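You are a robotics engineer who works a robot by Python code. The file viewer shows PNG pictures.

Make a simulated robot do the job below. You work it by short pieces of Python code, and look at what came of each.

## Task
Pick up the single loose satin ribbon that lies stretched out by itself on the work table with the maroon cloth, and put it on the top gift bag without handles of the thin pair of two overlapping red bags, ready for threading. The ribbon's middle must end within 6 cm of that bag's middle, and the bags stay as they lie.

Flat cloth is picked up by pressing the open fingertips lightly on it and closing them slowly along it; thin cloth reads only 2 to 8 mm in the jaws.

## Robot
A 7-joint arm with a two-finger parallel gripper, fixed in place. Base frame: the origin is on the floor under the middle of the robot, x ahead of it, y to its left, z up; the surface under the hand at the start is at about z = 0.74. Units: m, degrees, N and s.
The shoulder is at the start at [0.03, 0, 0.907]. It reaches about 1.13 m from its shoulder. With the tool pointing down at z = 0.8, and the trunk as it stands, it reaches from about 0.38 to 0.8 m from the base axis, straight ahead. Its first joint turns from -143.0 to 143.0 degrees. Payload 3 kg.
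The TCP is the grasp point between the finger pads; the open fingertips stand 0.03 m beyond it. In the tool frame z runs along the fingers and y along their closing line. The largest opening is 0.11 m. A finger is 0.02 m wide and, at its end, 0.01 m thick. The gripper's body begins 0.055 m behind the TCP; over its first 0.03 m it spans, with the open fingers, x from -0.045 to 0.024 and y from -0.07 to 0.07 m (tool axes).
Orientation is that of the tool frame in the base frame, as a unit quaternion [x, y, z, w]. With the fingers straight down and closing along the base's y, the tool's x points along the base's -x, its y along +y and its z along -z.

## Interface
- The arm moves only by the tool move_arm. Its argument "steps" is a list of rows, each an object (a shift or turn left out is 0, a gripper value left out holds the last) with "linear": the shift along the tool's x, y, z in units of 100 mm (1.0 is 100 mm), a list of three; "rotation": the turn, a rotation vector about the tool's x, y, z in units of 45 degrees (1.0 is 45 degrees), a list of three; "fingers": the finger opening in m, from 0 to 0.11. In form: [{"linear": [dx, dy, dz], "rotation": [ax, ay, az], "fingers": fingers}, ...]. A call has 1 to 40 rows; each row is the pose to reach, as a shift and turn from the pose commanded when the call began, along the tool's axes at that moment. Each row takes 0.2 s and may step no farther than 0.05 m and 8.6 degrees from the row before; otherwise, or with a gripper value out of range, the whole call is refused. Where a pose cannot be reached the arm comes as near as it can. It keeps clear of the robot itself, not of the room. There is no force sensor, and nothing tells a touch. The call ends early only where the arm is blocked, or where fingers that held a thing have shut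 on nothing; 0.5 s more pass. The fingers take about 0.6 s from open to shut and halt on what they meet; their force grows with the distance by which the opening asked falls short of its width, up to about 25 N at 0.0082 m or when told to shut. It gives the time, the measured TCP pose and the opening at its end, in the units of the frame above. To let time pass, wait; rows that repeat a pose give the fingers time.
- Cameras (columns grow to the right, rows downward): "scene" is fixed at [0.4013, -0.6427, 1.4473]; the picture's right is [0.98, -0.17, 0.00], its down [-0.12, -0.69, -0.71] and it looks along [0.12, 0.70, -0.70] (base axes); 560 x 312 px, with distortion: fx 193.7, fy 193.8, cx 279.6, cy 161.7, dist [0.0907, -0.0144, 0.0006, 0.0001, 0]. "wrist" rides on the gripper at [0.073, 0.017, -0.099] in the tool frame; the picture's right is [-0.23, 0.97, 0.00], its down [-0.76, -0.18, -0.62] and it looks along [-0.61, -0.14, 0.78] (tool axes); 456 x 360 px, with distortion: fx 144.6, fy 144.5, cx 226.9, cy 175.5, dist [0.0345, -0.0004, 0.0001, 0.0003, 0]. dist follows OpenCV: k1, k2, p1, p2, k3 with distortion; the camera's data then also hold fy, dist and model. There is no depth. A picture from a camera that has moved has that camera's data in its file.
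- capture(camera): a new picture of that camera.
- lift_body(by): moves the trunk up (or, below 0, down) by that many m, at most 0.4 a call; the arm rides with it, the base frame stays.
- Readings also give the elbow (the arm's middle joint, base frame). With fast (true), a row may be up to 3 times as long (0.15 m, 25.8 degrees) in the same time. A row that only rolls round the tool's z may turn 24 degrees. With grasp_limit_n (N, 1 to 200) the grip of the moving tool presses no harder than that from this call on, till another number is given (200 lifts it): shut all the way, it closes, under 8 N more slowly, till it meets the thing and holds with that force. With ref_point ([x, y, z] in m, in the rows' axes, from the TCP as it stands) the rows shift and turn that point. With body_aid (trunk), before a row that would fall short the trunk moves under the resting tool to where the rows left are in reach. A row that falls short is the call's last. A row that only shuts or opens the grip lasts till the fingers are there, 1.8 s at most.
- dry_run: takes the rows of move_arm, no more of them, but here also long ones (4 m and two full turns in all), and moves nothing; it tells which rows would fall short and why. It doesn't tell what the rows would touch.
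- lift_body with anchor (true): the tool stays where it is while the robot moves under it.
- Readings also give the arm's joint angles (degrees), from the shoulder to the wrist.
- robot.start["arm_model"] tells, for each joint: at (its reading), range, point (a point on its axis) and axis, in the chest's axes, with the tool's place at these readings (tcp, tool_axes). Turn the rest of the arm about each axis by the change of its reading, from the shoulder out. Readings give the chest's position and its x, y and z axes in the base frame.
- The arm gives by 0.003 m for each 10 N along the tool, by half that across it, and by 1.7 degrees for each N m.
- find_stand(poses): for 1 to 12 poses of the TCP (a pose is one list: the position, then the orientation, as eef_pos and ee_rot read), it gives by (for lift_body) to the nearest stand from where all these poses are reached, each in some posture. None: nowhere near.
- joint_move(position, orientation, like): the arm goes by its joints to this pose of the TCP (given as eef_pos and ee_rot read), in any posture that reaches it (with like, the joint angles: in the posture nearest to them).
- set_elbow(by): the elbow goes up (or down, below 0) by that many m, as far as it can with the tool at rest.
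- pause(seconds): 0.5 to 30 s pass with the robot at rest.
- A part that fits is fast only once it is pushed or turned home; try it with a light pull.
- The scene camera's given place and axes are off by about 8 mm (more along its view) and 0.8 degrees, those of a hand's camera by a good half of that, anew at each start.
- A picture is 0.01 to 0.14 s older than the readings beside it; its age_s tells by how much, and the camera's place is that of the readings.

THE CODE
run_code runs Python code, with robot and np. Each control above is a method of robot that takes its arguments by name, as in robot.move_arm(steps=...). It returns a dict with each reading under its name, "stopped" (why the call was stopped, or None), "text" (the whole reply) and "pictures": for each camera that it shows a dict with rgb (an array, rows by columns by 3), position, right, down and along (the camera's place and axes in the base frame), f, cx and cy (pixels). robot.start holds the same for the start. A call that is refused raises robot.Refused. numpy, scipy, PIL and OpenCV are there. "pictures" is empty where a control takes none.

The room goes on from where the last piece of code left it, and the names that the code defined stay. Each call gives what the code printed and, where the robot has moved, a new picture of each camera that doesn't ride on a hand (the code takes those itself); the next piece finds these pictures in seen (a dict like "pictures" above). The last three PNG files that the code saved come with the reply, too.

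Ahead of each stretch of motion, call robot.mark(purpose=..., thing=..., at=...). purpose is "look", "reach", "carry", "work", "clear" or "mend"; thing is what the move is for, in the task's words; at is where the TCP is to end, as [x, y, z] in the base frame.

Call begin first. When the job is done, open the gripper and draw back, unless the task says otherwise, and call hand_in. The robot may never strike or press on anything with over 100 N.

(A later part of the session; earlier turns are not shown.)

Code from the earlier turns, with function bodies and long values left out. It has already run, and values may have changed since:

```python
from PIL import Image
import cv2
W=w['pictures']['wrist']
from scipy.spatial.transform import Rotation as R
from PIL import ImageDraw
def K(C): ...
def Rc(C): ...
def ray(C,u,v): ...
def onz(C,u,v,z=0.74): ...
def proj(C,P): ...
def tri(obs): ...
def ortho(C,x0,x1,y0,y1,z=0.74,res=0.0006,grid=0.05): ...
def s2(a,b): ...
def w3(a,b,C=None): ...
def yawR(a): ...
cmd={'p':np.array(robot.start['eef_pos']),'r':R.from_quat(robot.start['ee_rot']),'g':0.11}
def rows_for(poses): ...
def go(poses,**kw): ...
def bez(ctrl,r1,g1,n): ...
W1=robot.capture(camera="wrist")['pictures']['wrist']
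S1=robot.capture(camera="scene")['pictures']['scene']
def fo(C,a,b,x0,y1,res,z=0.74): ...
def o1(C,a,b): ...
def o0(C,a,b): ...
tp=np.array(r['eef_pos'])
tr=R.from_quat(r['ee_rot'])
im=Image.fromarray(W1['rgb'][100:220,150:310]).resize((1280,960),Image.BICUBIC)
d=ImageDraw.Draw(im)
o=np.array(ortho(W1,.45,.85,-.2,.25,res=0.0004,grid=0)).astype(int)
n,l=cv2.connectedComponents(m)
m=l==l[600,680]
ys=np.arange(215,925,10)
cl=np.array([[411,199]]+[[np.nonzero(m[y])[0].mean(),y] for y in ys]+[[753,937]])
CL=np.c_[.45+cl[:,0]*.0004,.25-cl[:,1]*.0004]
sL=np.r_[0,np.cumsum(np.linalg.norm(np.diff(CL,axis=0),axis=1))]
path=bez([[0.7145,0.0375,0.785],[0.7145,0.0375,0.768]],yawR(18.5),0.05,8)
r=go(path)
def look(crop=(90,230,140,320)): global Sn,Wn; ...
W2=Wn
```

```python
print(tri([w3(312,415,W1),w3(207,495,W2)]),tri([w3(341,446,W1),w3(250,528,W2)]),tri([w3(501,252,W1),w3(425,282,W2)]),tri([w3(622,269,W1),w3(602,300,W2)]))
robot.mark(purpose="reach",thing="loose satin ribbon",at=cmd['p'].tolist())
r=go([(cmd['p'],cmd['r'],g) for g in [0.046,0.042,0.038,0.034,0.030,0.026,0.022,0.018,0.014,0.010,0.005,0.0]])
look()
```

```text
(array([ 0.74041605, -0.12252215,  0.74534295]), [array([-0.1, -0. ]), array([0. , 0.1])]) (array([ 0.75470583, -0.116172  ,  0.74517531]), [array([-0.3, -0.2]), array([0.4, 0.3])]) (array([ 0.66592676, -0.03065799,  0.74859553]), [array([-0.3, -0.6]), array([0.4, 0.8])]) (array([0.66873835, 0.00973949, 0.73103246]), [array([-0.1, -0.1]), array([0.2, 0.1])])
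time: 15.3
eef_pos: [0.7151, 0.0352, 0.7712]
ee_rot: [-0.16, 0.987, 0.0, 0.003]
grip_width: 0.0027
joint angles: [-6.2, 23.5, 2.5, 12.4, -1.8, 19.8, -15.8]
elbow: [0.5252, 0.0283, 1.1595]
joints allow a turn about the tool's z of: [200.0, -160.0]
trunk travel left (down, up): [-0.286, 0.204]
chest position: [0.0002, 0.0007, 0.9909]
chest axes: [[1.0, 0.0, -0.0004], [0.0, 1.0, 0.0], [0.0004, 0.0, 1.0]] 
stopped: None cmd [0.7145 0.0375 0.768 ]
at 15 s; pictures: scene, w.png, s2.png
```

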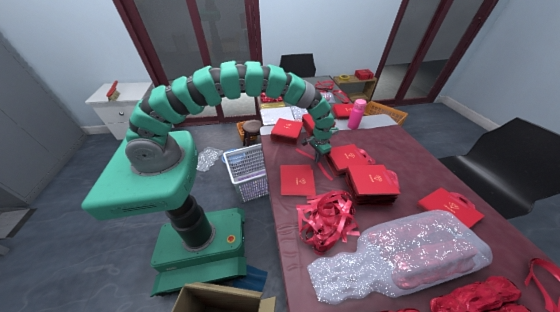

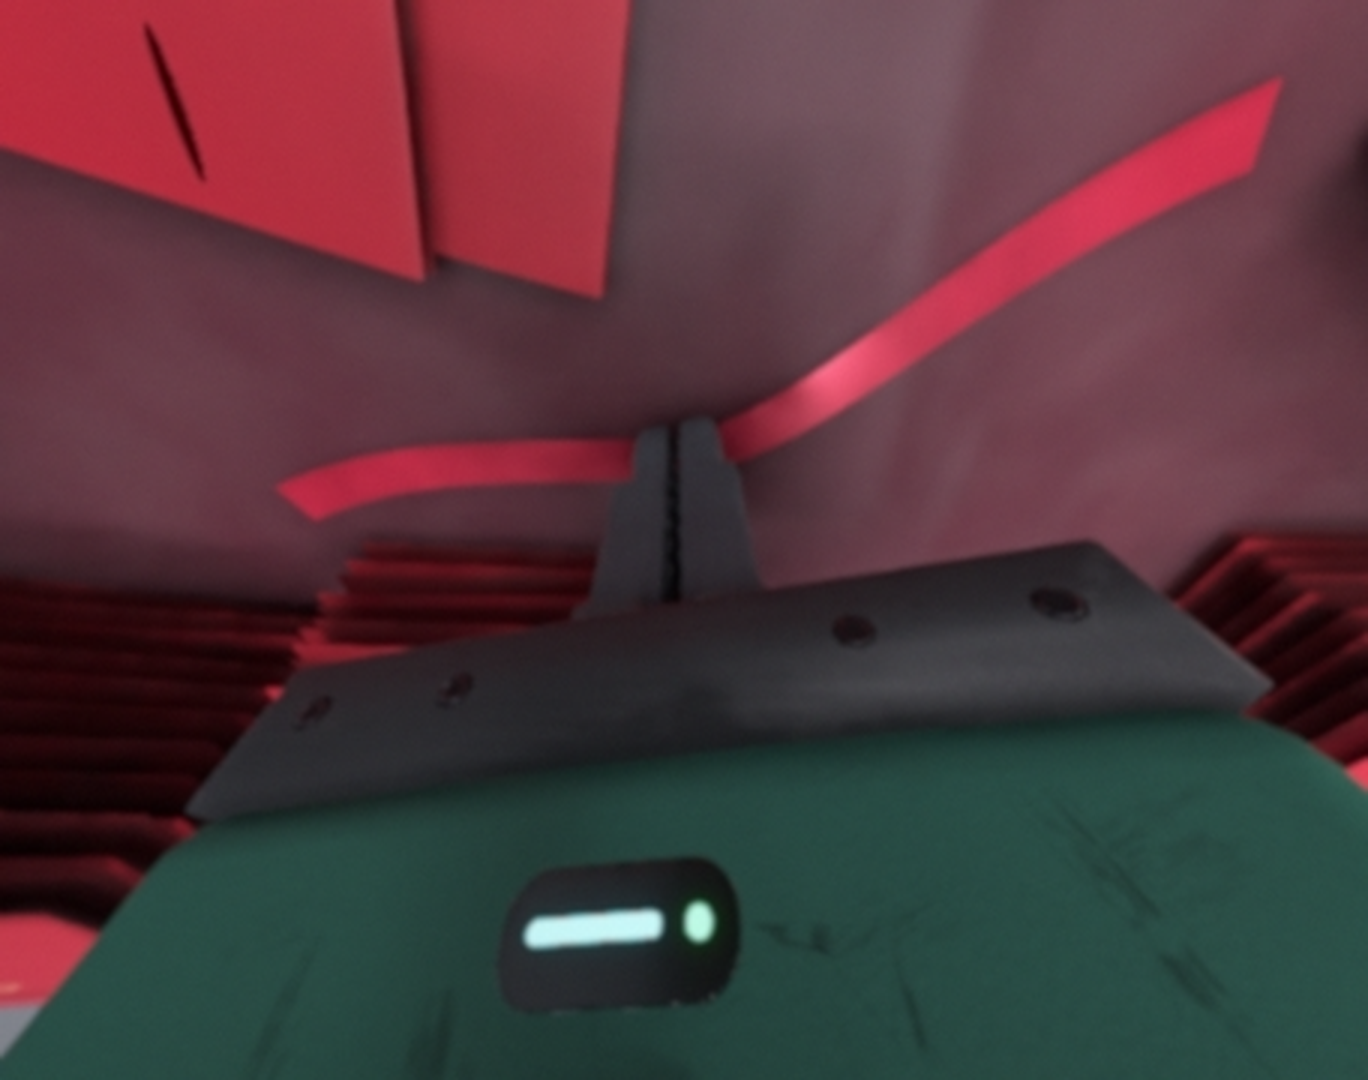

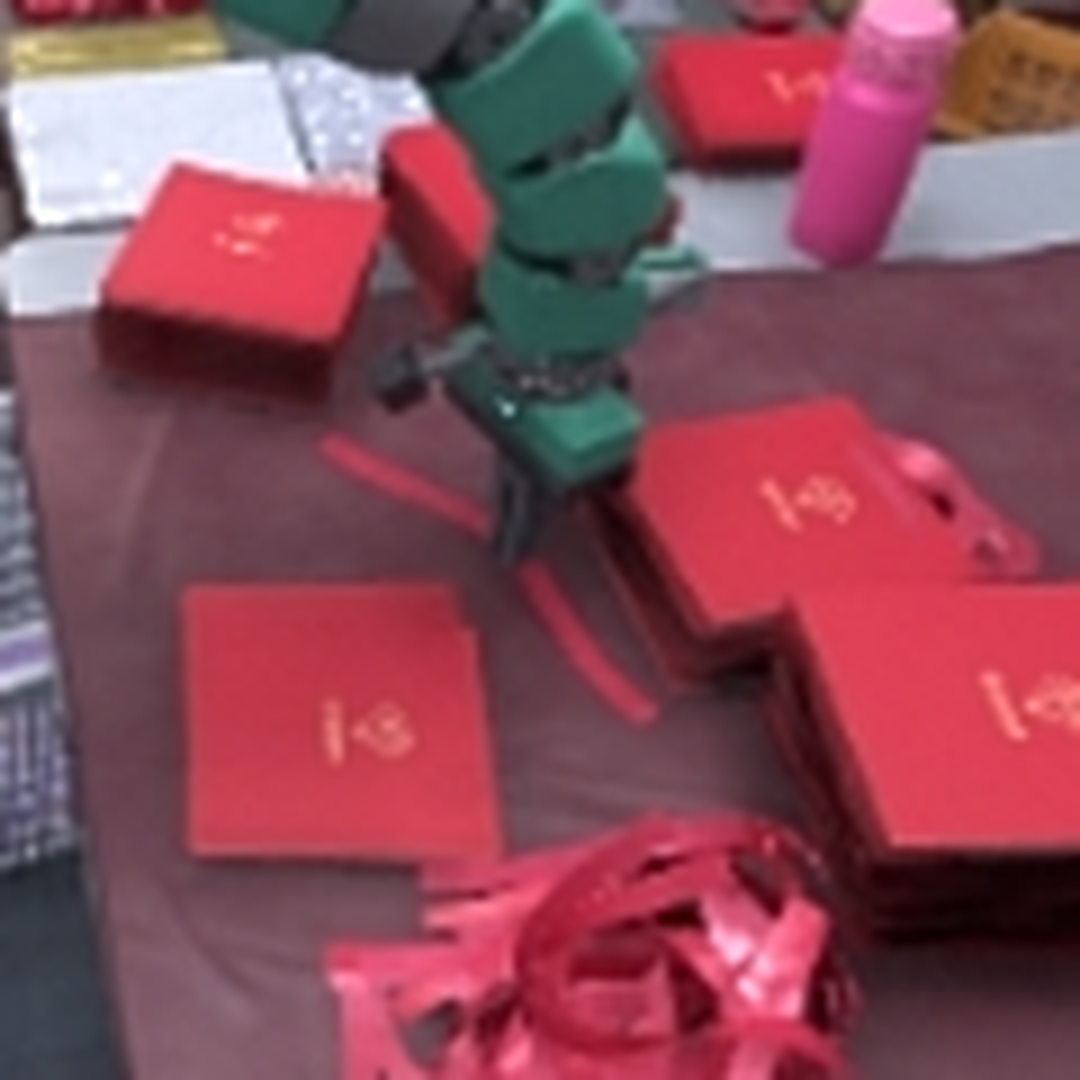

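```python
cs=[onz(*o0(W,a,b),z=0.75) for a,b in[(227,911),(486,960),(537,705),(274,657)]]
print(np.round(cs,4),np.mean(cs,0))
robot.mark(purpose="carry",thing="loose satin ribbon",at=[0.578,-0.087,0.79])
path=bez([[0.7145,0.0375,0.90],[0.7145,0.0375,0.99],[0.66,-0.01,0.97],[0.578,-0.08,0.945]],yawR(0),0.0,20)
r=go(path)
look()
```

```text
[[ 0.4854 -0.1463  0.75  ]
 [ 0.6368 -0.1749  0.75  ]
 [ 0.6666 -0.0259  0.75  ]
 [ 0.5129  0.0021  0.75  ]] [ 0.57541616 -0.08624364  0.75      ]
time: 19.7
eef_pos: [0.5761, -0.0801, 0.9457]
ee_rot: [0.001, 1.0, 0.001, 0.002]
grip_width: 0.0027
joint angles: [4.3, 11.8, 4.4, 22.0, -8.5, 18.8, -4.5]
elbow: [0.3907, -0.0652, 1.336]
joints allow a turn about the tool's z of: [190.0, -180.0]
trunk travel left (down, up): [-0.286, 0.204]
chest position: [0.0002, 0.0006, 0.9909]
chest axes: [[1.0, 0.0, -0.0005], [0.0, 1.0, 0.0001], [0.0005, -0.0001, 1.0]] 
stopped: None cmd [ 0.578 -0.08   0.945]
at 20 s; pictures: scene, w.png, s2.png
```

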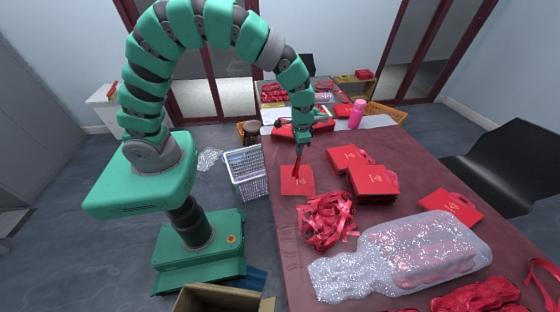

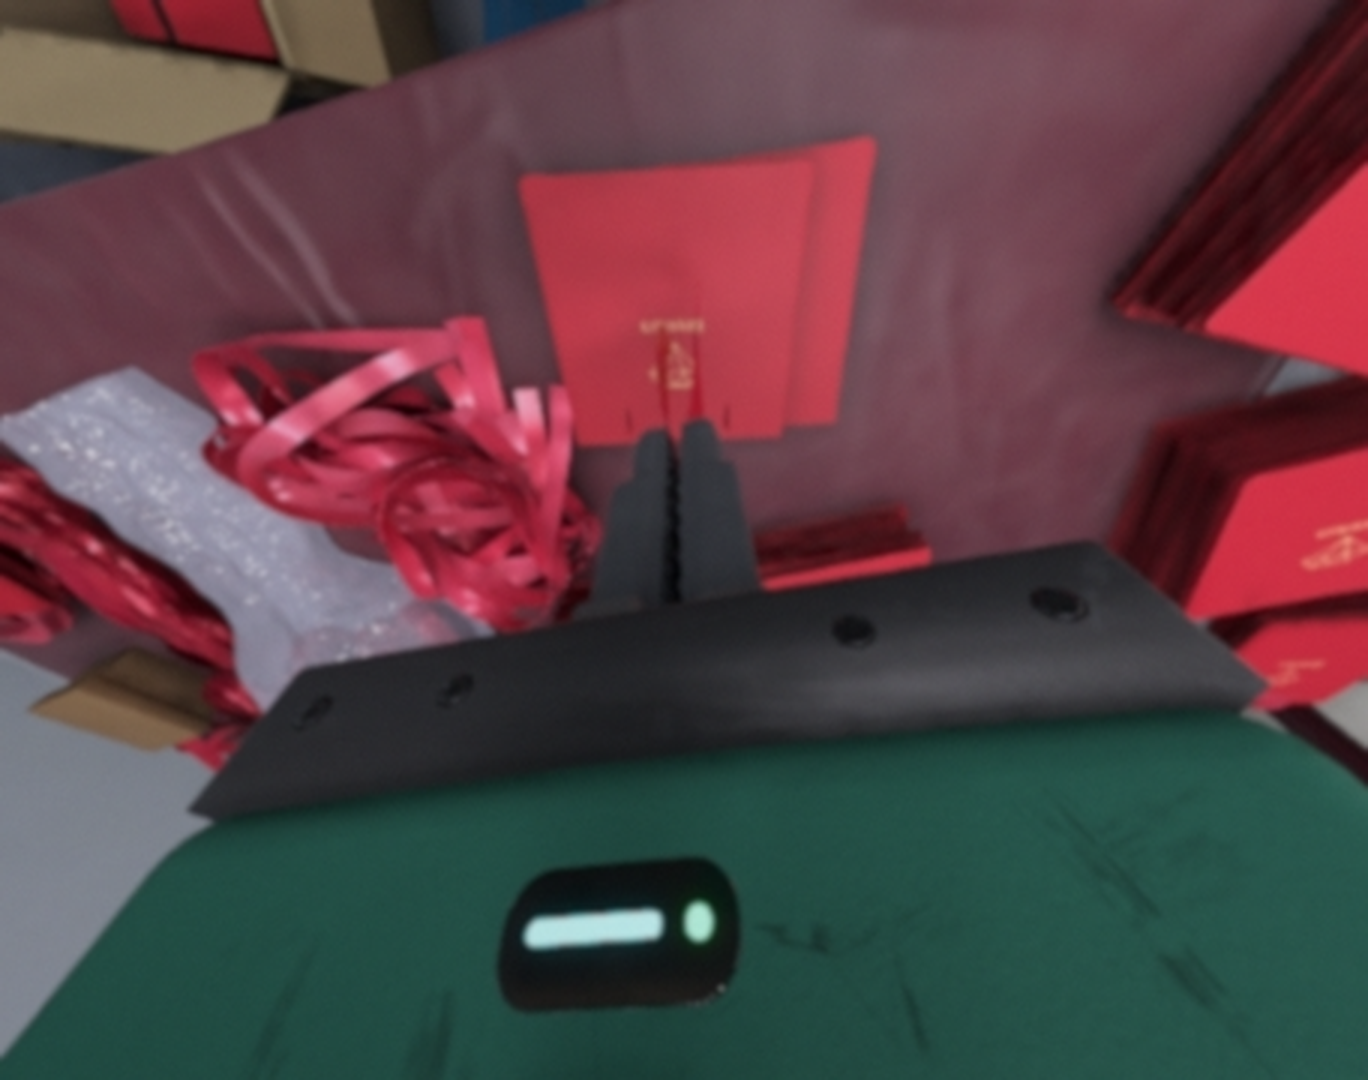

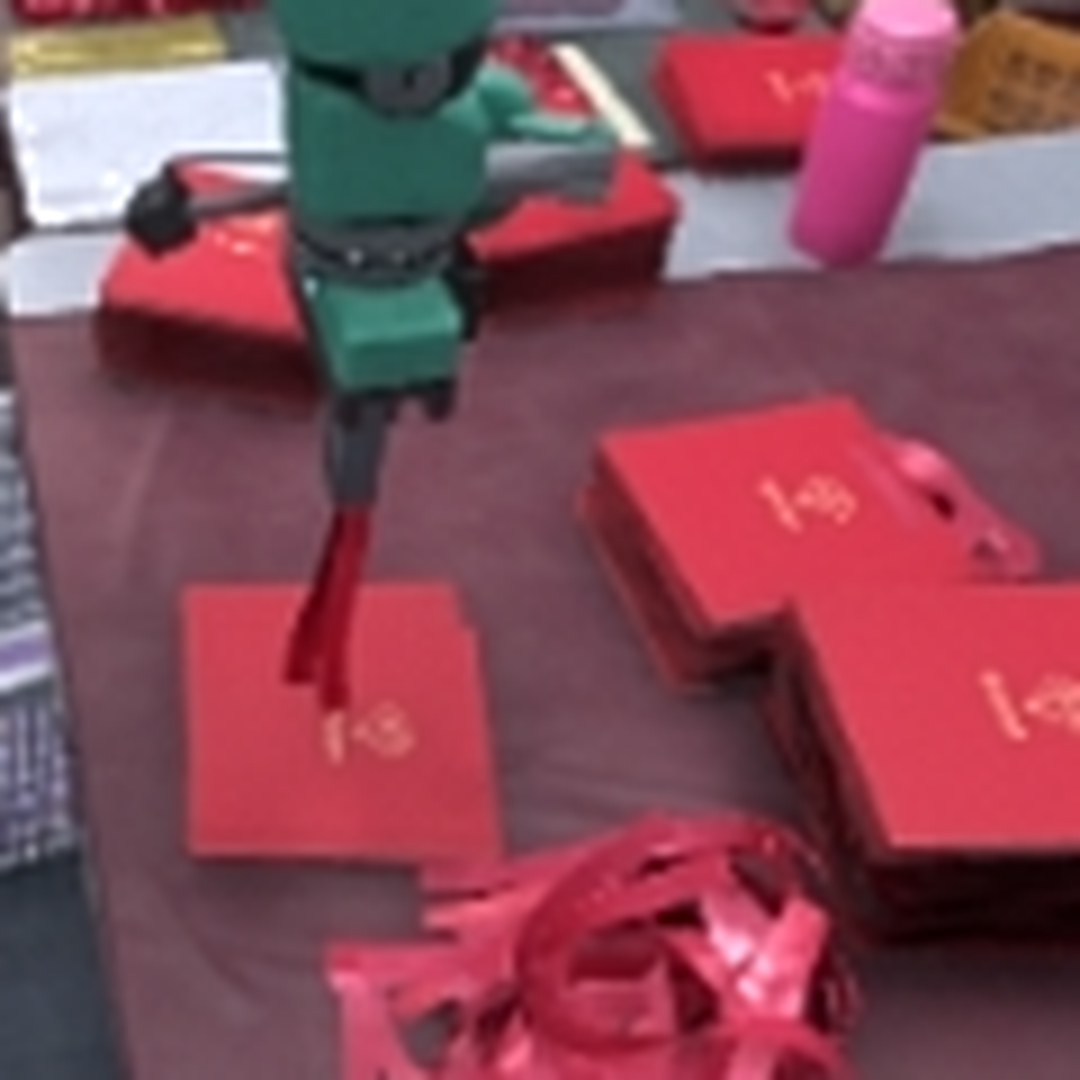

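```python
def s9(a,b,C): return (C,260+(a+.5)/9-.5,100+(b+.5)/9-.5)
W3=Wn
print(tri([s9(334,708,Sn),w3(662,305,Wn)]),tri([s9(296,683,Sn),w3(692,280,Wn)]))
print(tri([w3(520,177,W3),w3(677,235,W)]),tri([w3(782,436,W3),w3(425,282,W2),w3(501,252,W1)]))
path=bez([[0.579,-0.078,0.925],[0.578,-0.10,0.90],[0.577,-0.105,0.86]],yawR(-10),0.0,10)
r=go(path)
look()
```

```text
(array([ 0.56660455, -0.0872397 ,  0.7718959 ]), [array([-2.5,  0.5]), array([1.2, 7.3])]) (array([ 0.55476539, -0.06772781,  0.772897  ]), [array([-1.7,  0.3]), array([0.6, 5.5])])
(array([ 0.48565693, -0.14642403,  0.74407555]), [array([-0. ,  0.4]), array([ 0.1, -0.3])]) (array([ 0.66339616, -0.02639727,  0.75669853]), [array([-0.5,  1.1]), array([ 0.5, -0.4]), array([ 1.2, -1.9])])
time: 22.5
eef_pos: [0.5767, -0.1054, 0.8598]
ee_rot: [0.087, 0.996, 0.002, -0.001]
grip_width: 0.0027
joint angles: [7.8, 14.4, 3.7, 22.8, -7.4, 15.1, 2.2]
elbow: [0.4252, -0.088, 1.2856]
joints allow a turn about the tool's z of: [190.0, -190.0]
trunk travel left (down, up): [-0.286, 0.204]
chest position: [0.0004, 0.0007, 0.9909]
chest axes: [[1.0, 0.0, -0.0007], [0.0, 1.0, 0.0], [0.0007, 0.0, 1.0]] 
stopped: None cmd [ 0.577 -0.105  0.86 ]
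at 22 s; pictures: scene, w.png, s2.png
```

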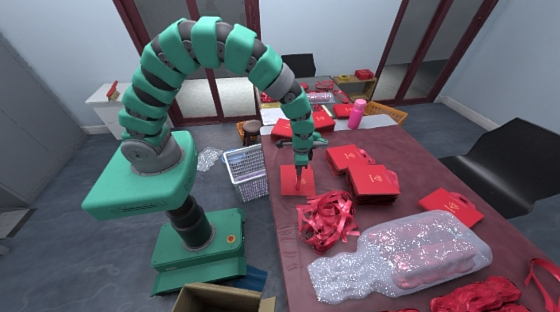

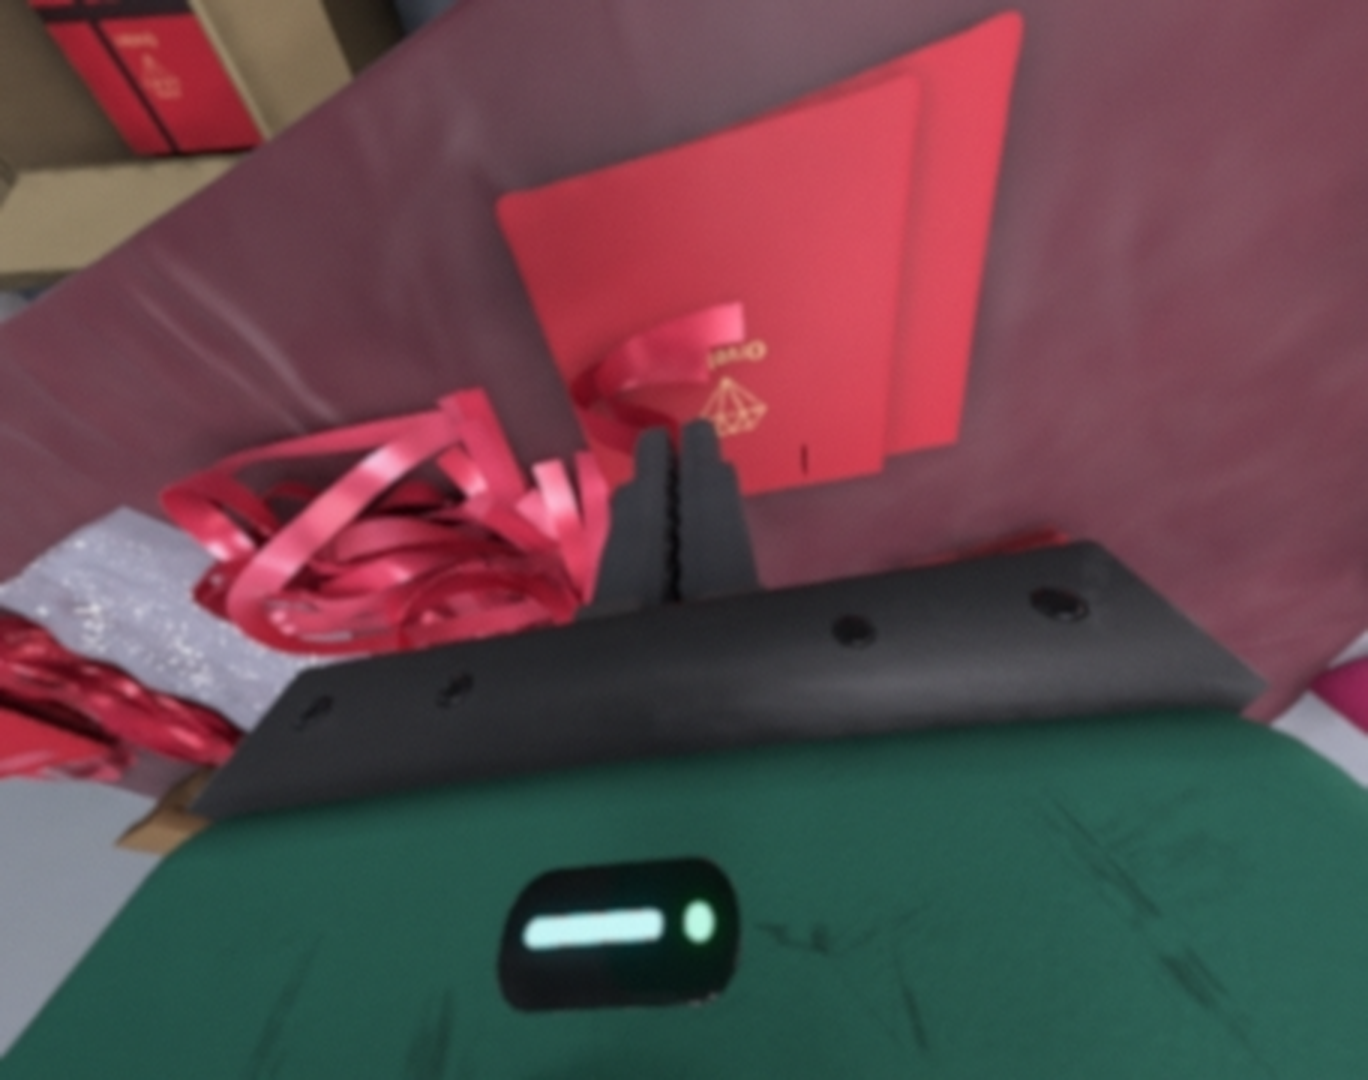

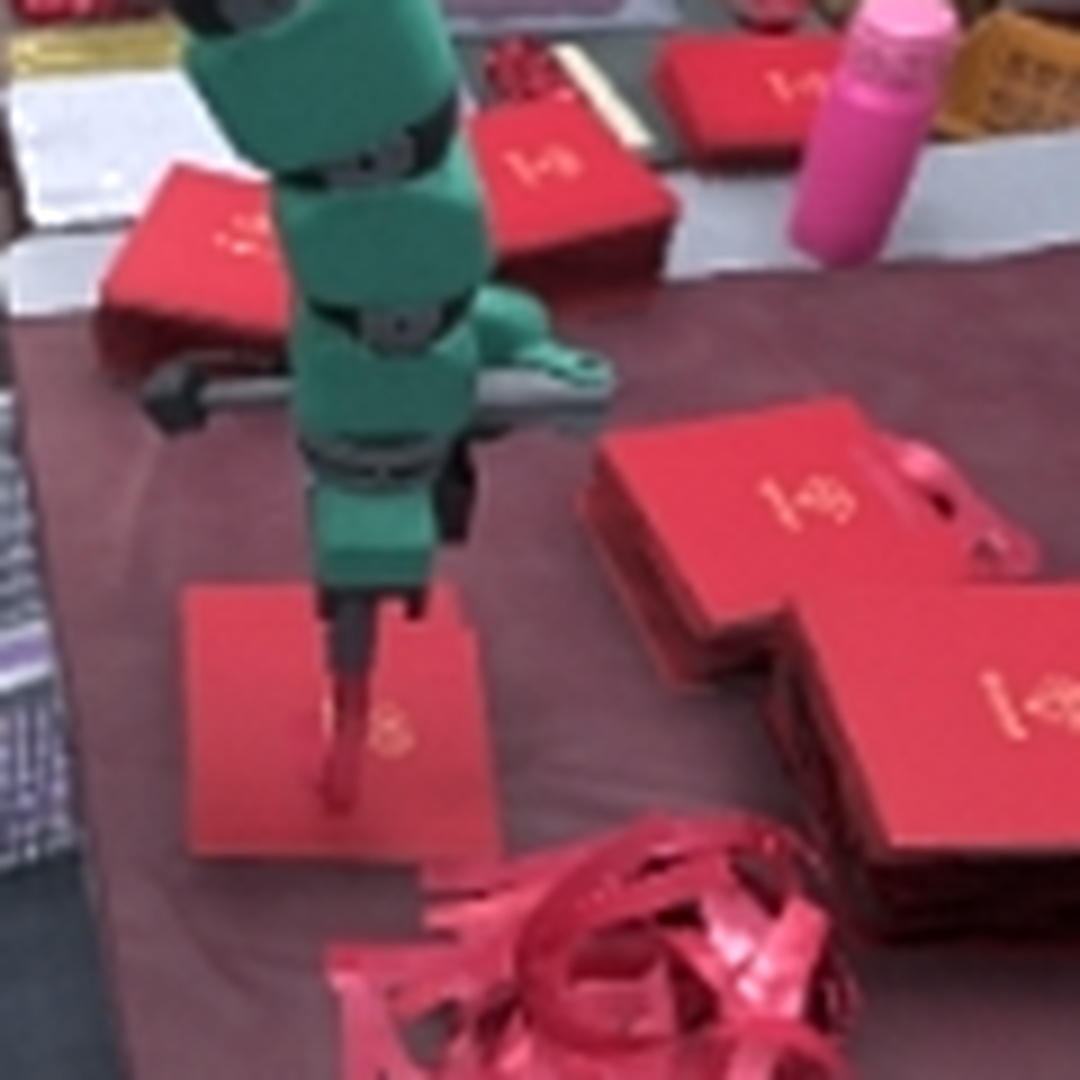

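```python
robot.mark(purpose="carry",thing="loose satin ribbon",at=[0.586,-0.066,0.792])
path=bez([[0.582,-0.08,0.835],[0.586,-0.066,0.81],[0.586,-0.066,0.792]],yawR(-10),0.0,9)
r=go(path)
look()
```

```text
time: 24.5
eef_pos: [0.5849, -0.0658, 0.7927]
ee_rot: [0.087, 0.996, 0.002, 0.0]
grip_width: 0.0027
joint angles: [4.7, 16.9, 2.6, 23.0, -5.1, 12.4, 5.2]
elbow: [0.4559, -0.0591, 1.2339]
joints allow a turn about the tool's z of: [180.0, -190.0]
trunk travel left (down, up): [-0.286, 0.204]
chest position: [0.0003, 0.0007, 0.9909]
chest axes: [[1.0, 0.0, -0.0006], [0.0, 1.0, 0.0], [0.0006, 0.0, 1.0]] 
stopped: None cmd [ 0.586 -0.066  0.792]
at 25 s; pictures: scene, w.png, s2.png
```

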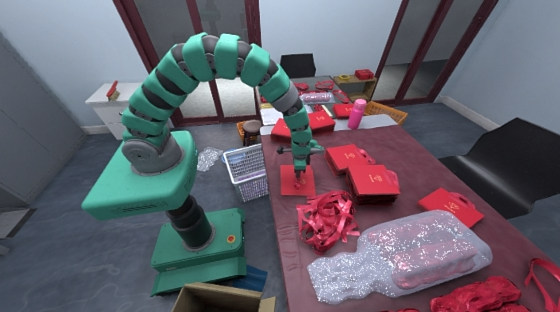

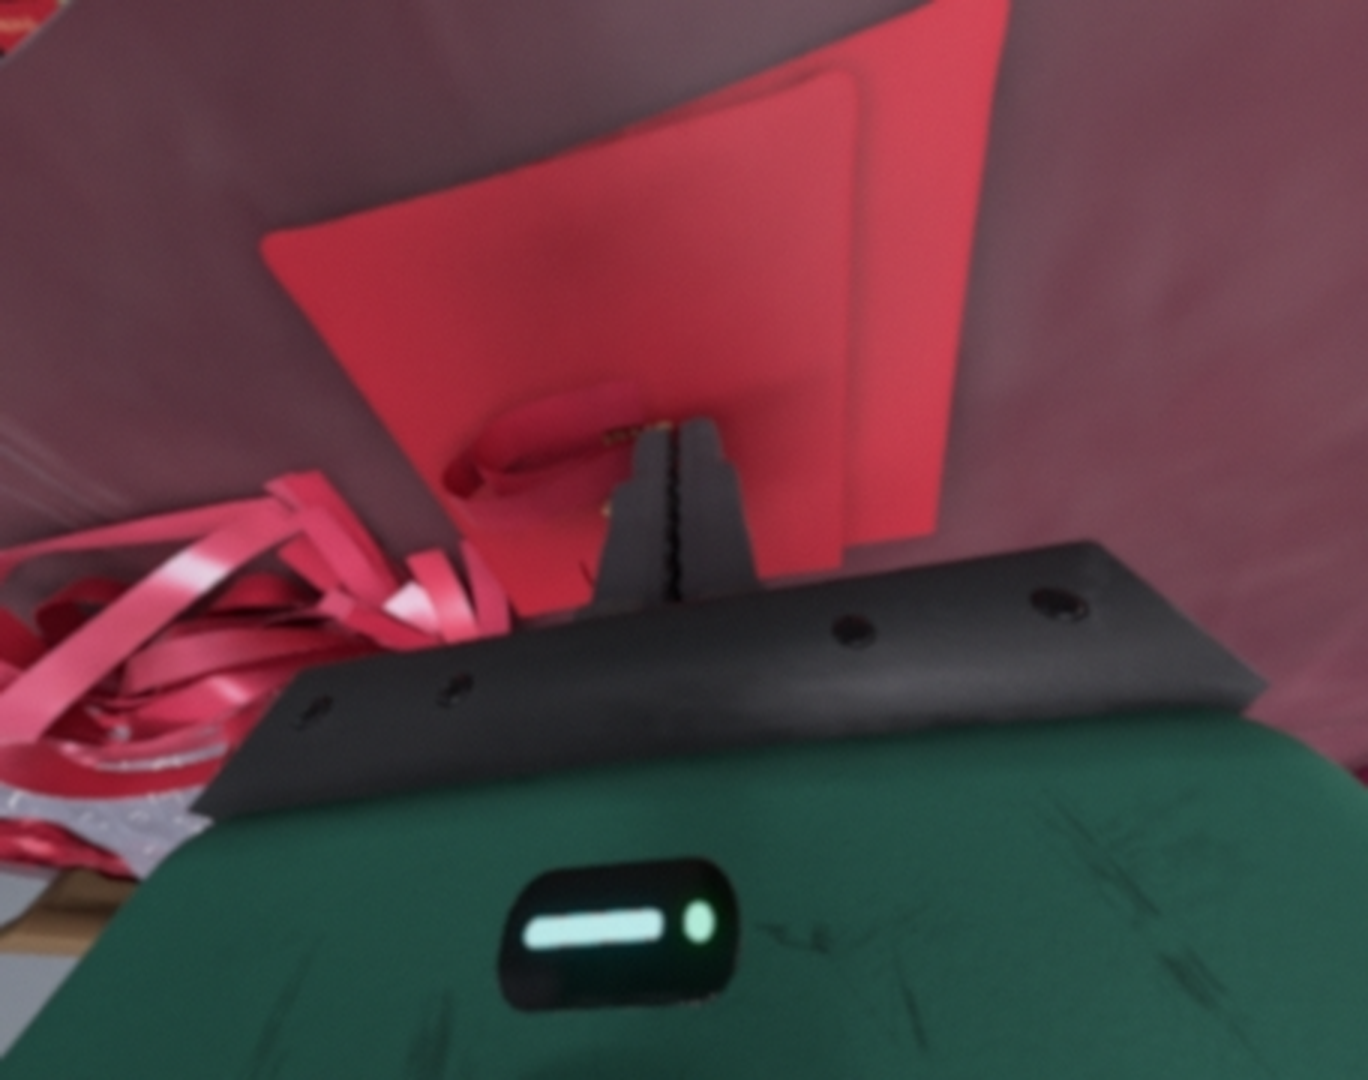

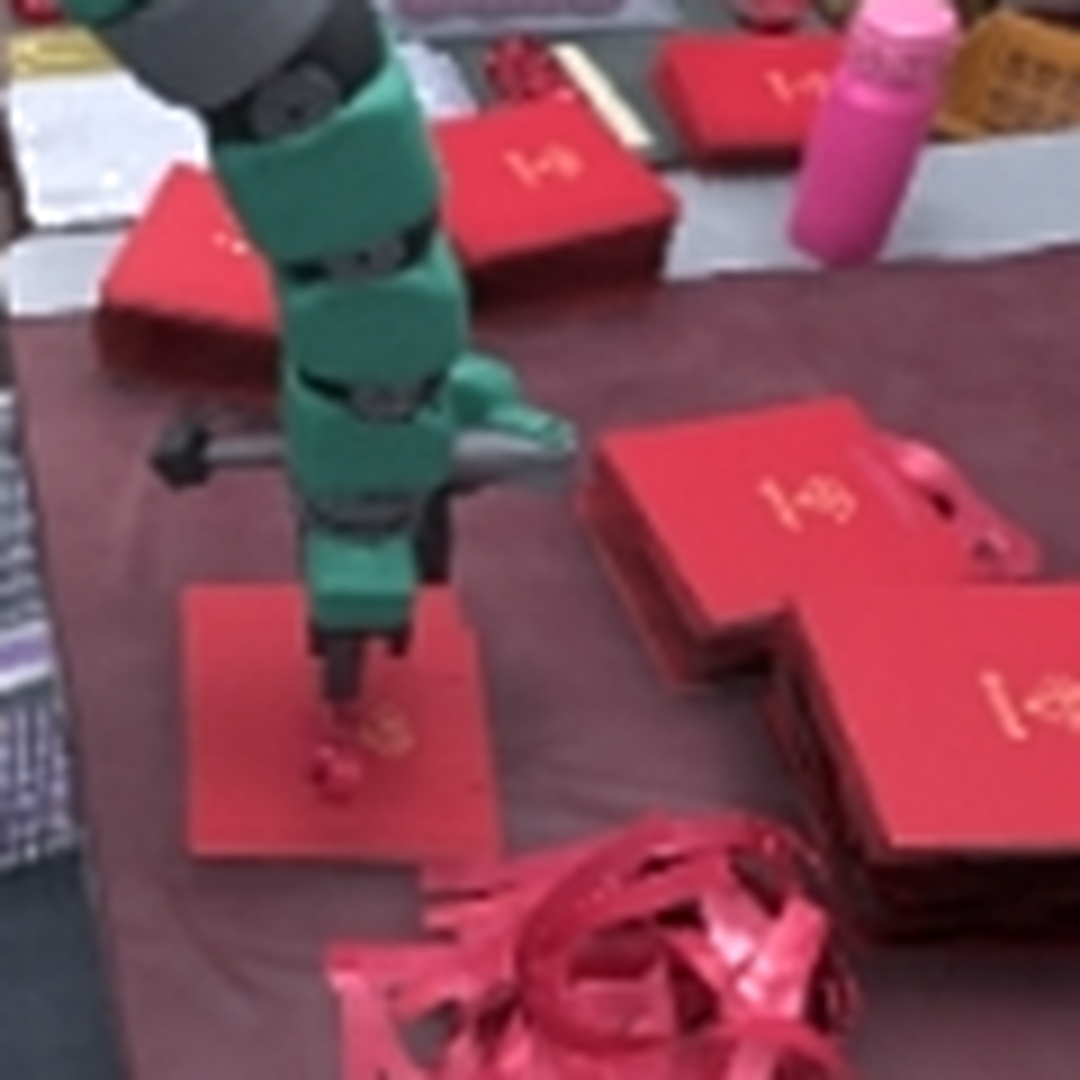

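```python
robot.mark(purpose="clear",thing="loose satin ribbon",at=[0.59,-0.046,0.90])
rr=yawR(-10)
path=[([0.587,-0.060,0.792],rr,0.015),([0.588,-0.053,0.793],rr,0.030),([0.589,-0.047,0.795],rr,0.045),([0.59,-0.046,0.799],rr,0.055)]
path+=[([0.59,-0.046,z],rr,0.055) for z in(0.806,0.816,0.83,0.85,0.872,0.89,0.90)]
r=go(path)
look()
ortho(Wn,.45,.72,-.22,.06,z=0.75,res=0.0003).save('ow.png')
```

```text
time: 27.2
eef_pos: [0.5897, -0.0466, 0.9006]
ee_rot: [0.087, 0.996, 0.001, 0.0]
grip_width: 0.0546
joint angles: [3.0, 13.4, 2.0, 22.1, -3.7, 17.1, 6.6]
elbow: [0.4207, -0.0404, 1.3136]
joints allow a turn about the tool's z of: [180.0, -190.0]
trunk travel left (down, up): [-0.286, 0.204]
chest position: [0.0003, 0.0007, 0.9909]
chest axes: [[1.0, 0.0, -0.0006], [0.0, 1.0, 0.0], [0.0006, 0.0, 1.0]] 
stopped: None cmd [ 0.59  -0.046  0.9  ]
at 27 s; pictures: scene, w.png, s2.png, ow.png
```

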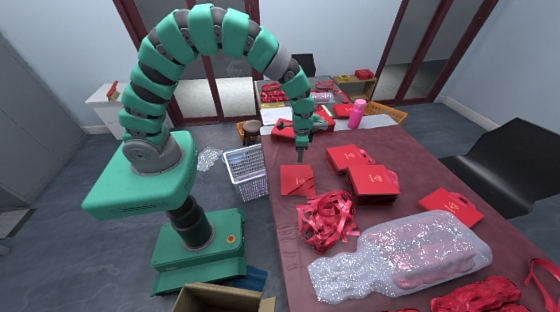

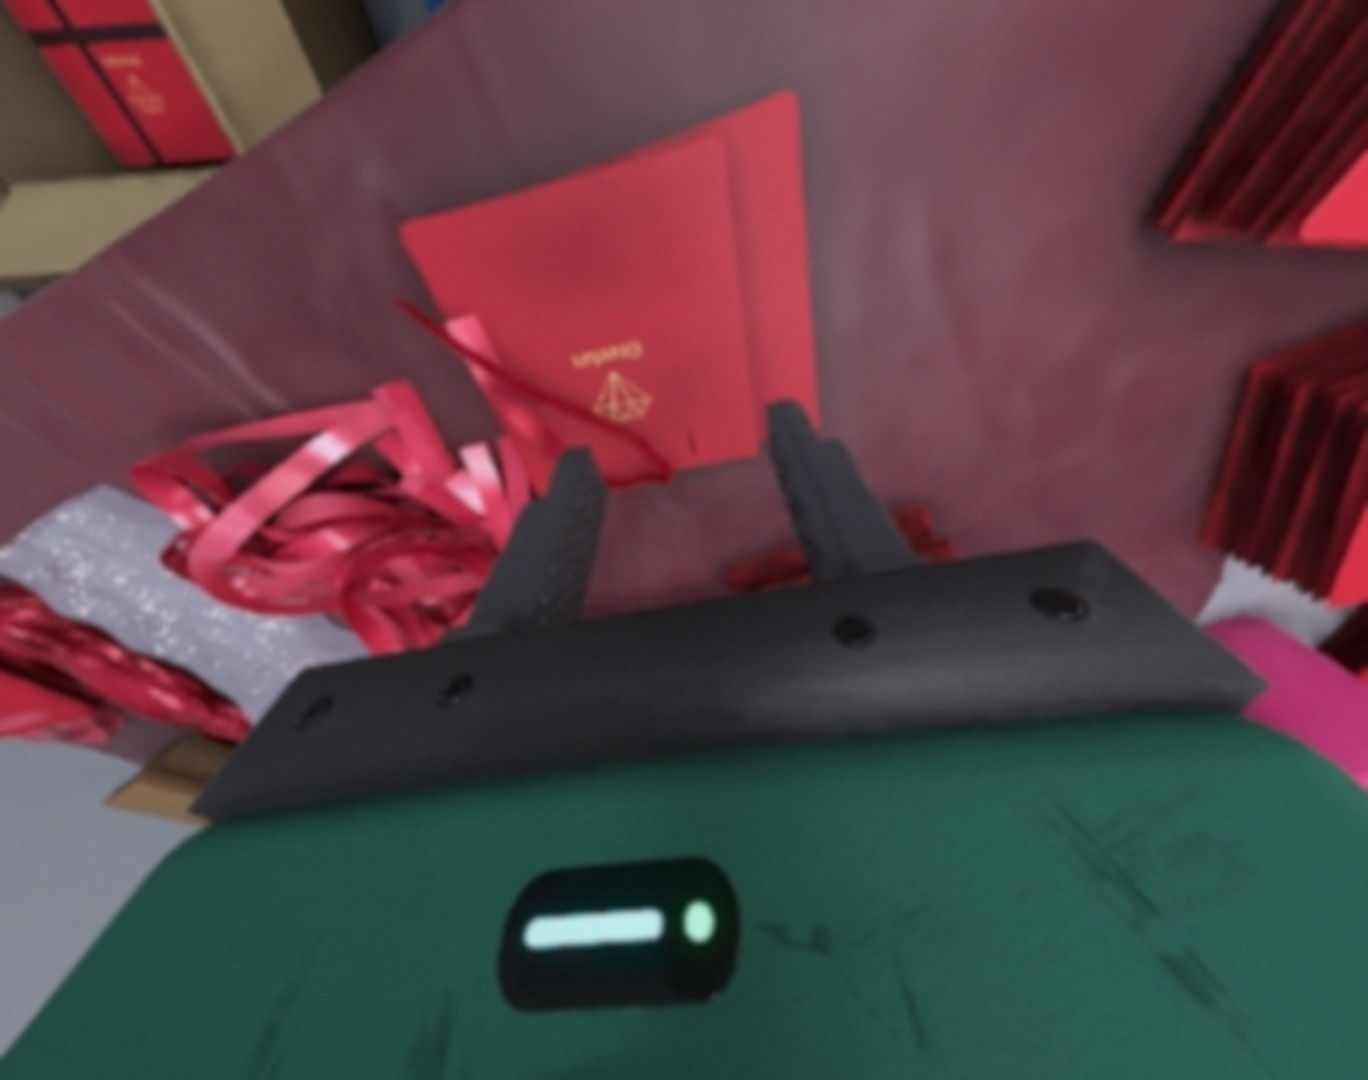

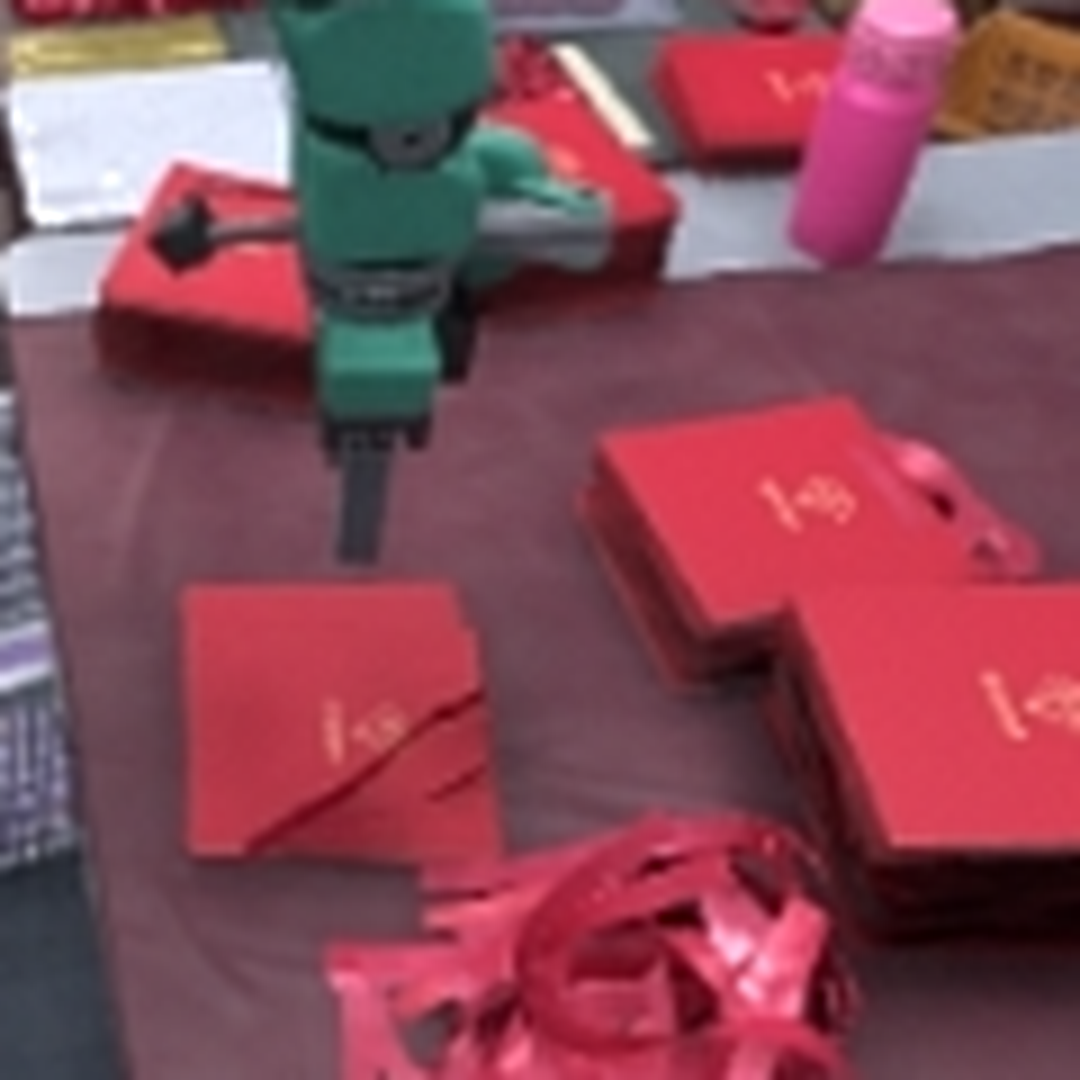

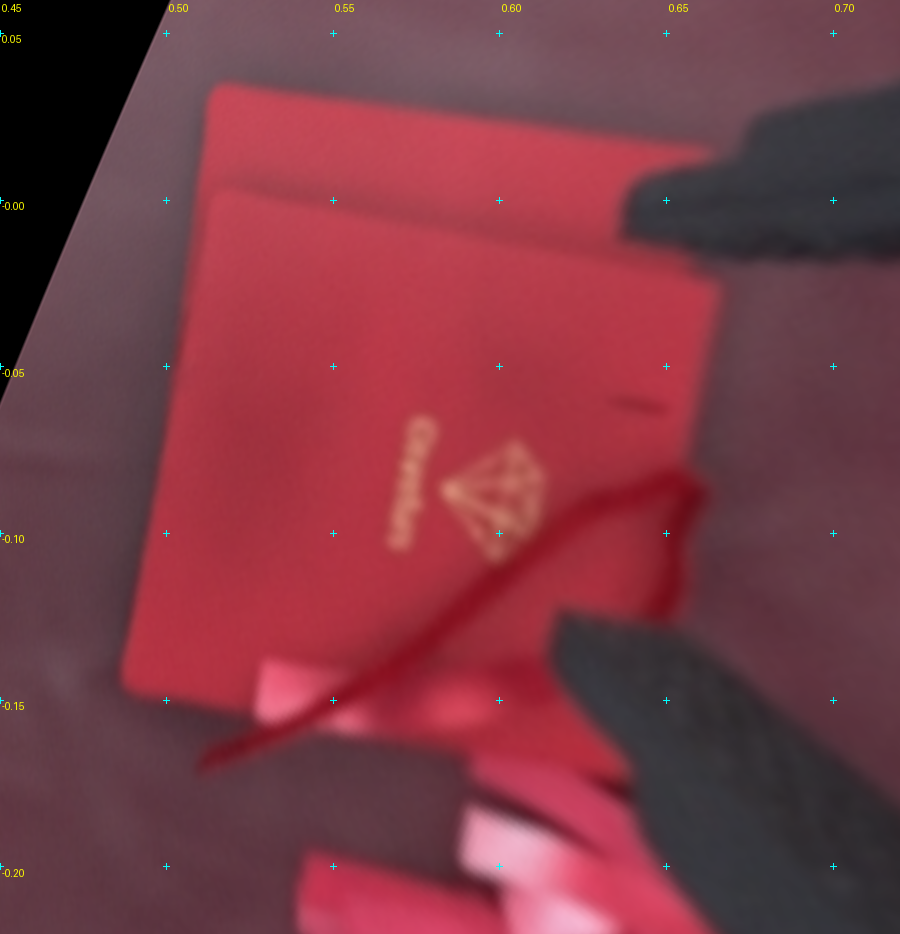

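```python
robot.pause(seconds=1.5)
look()
def avg(cam,n=6):
    ps=[robot.capture(camera=cam)['pictures'][cam] for _ in range(n)]
    C=dict(ps[-1]); C['rgb']=np.mean([p['rgb'] for p in ps],0).round().astype(np.uint8); return C
W5=avg('wrist',3);S5=avg('scene',3)
ortho(W5,.45,.72,-.22,.0,z=0.75,res=0.00025).save('ow.png')
ortho(S5,.45,.72,-.22,.0,z=0.75,res=0.00025).save('os.png')
Image.fromarray(W5['rgb'][80:180,120:250]).resize((1300,1000),Image.BICUBIC).save('w.png')
```

```text
at 29 s; pictures: scene, ow.png, os.png, w.png
```

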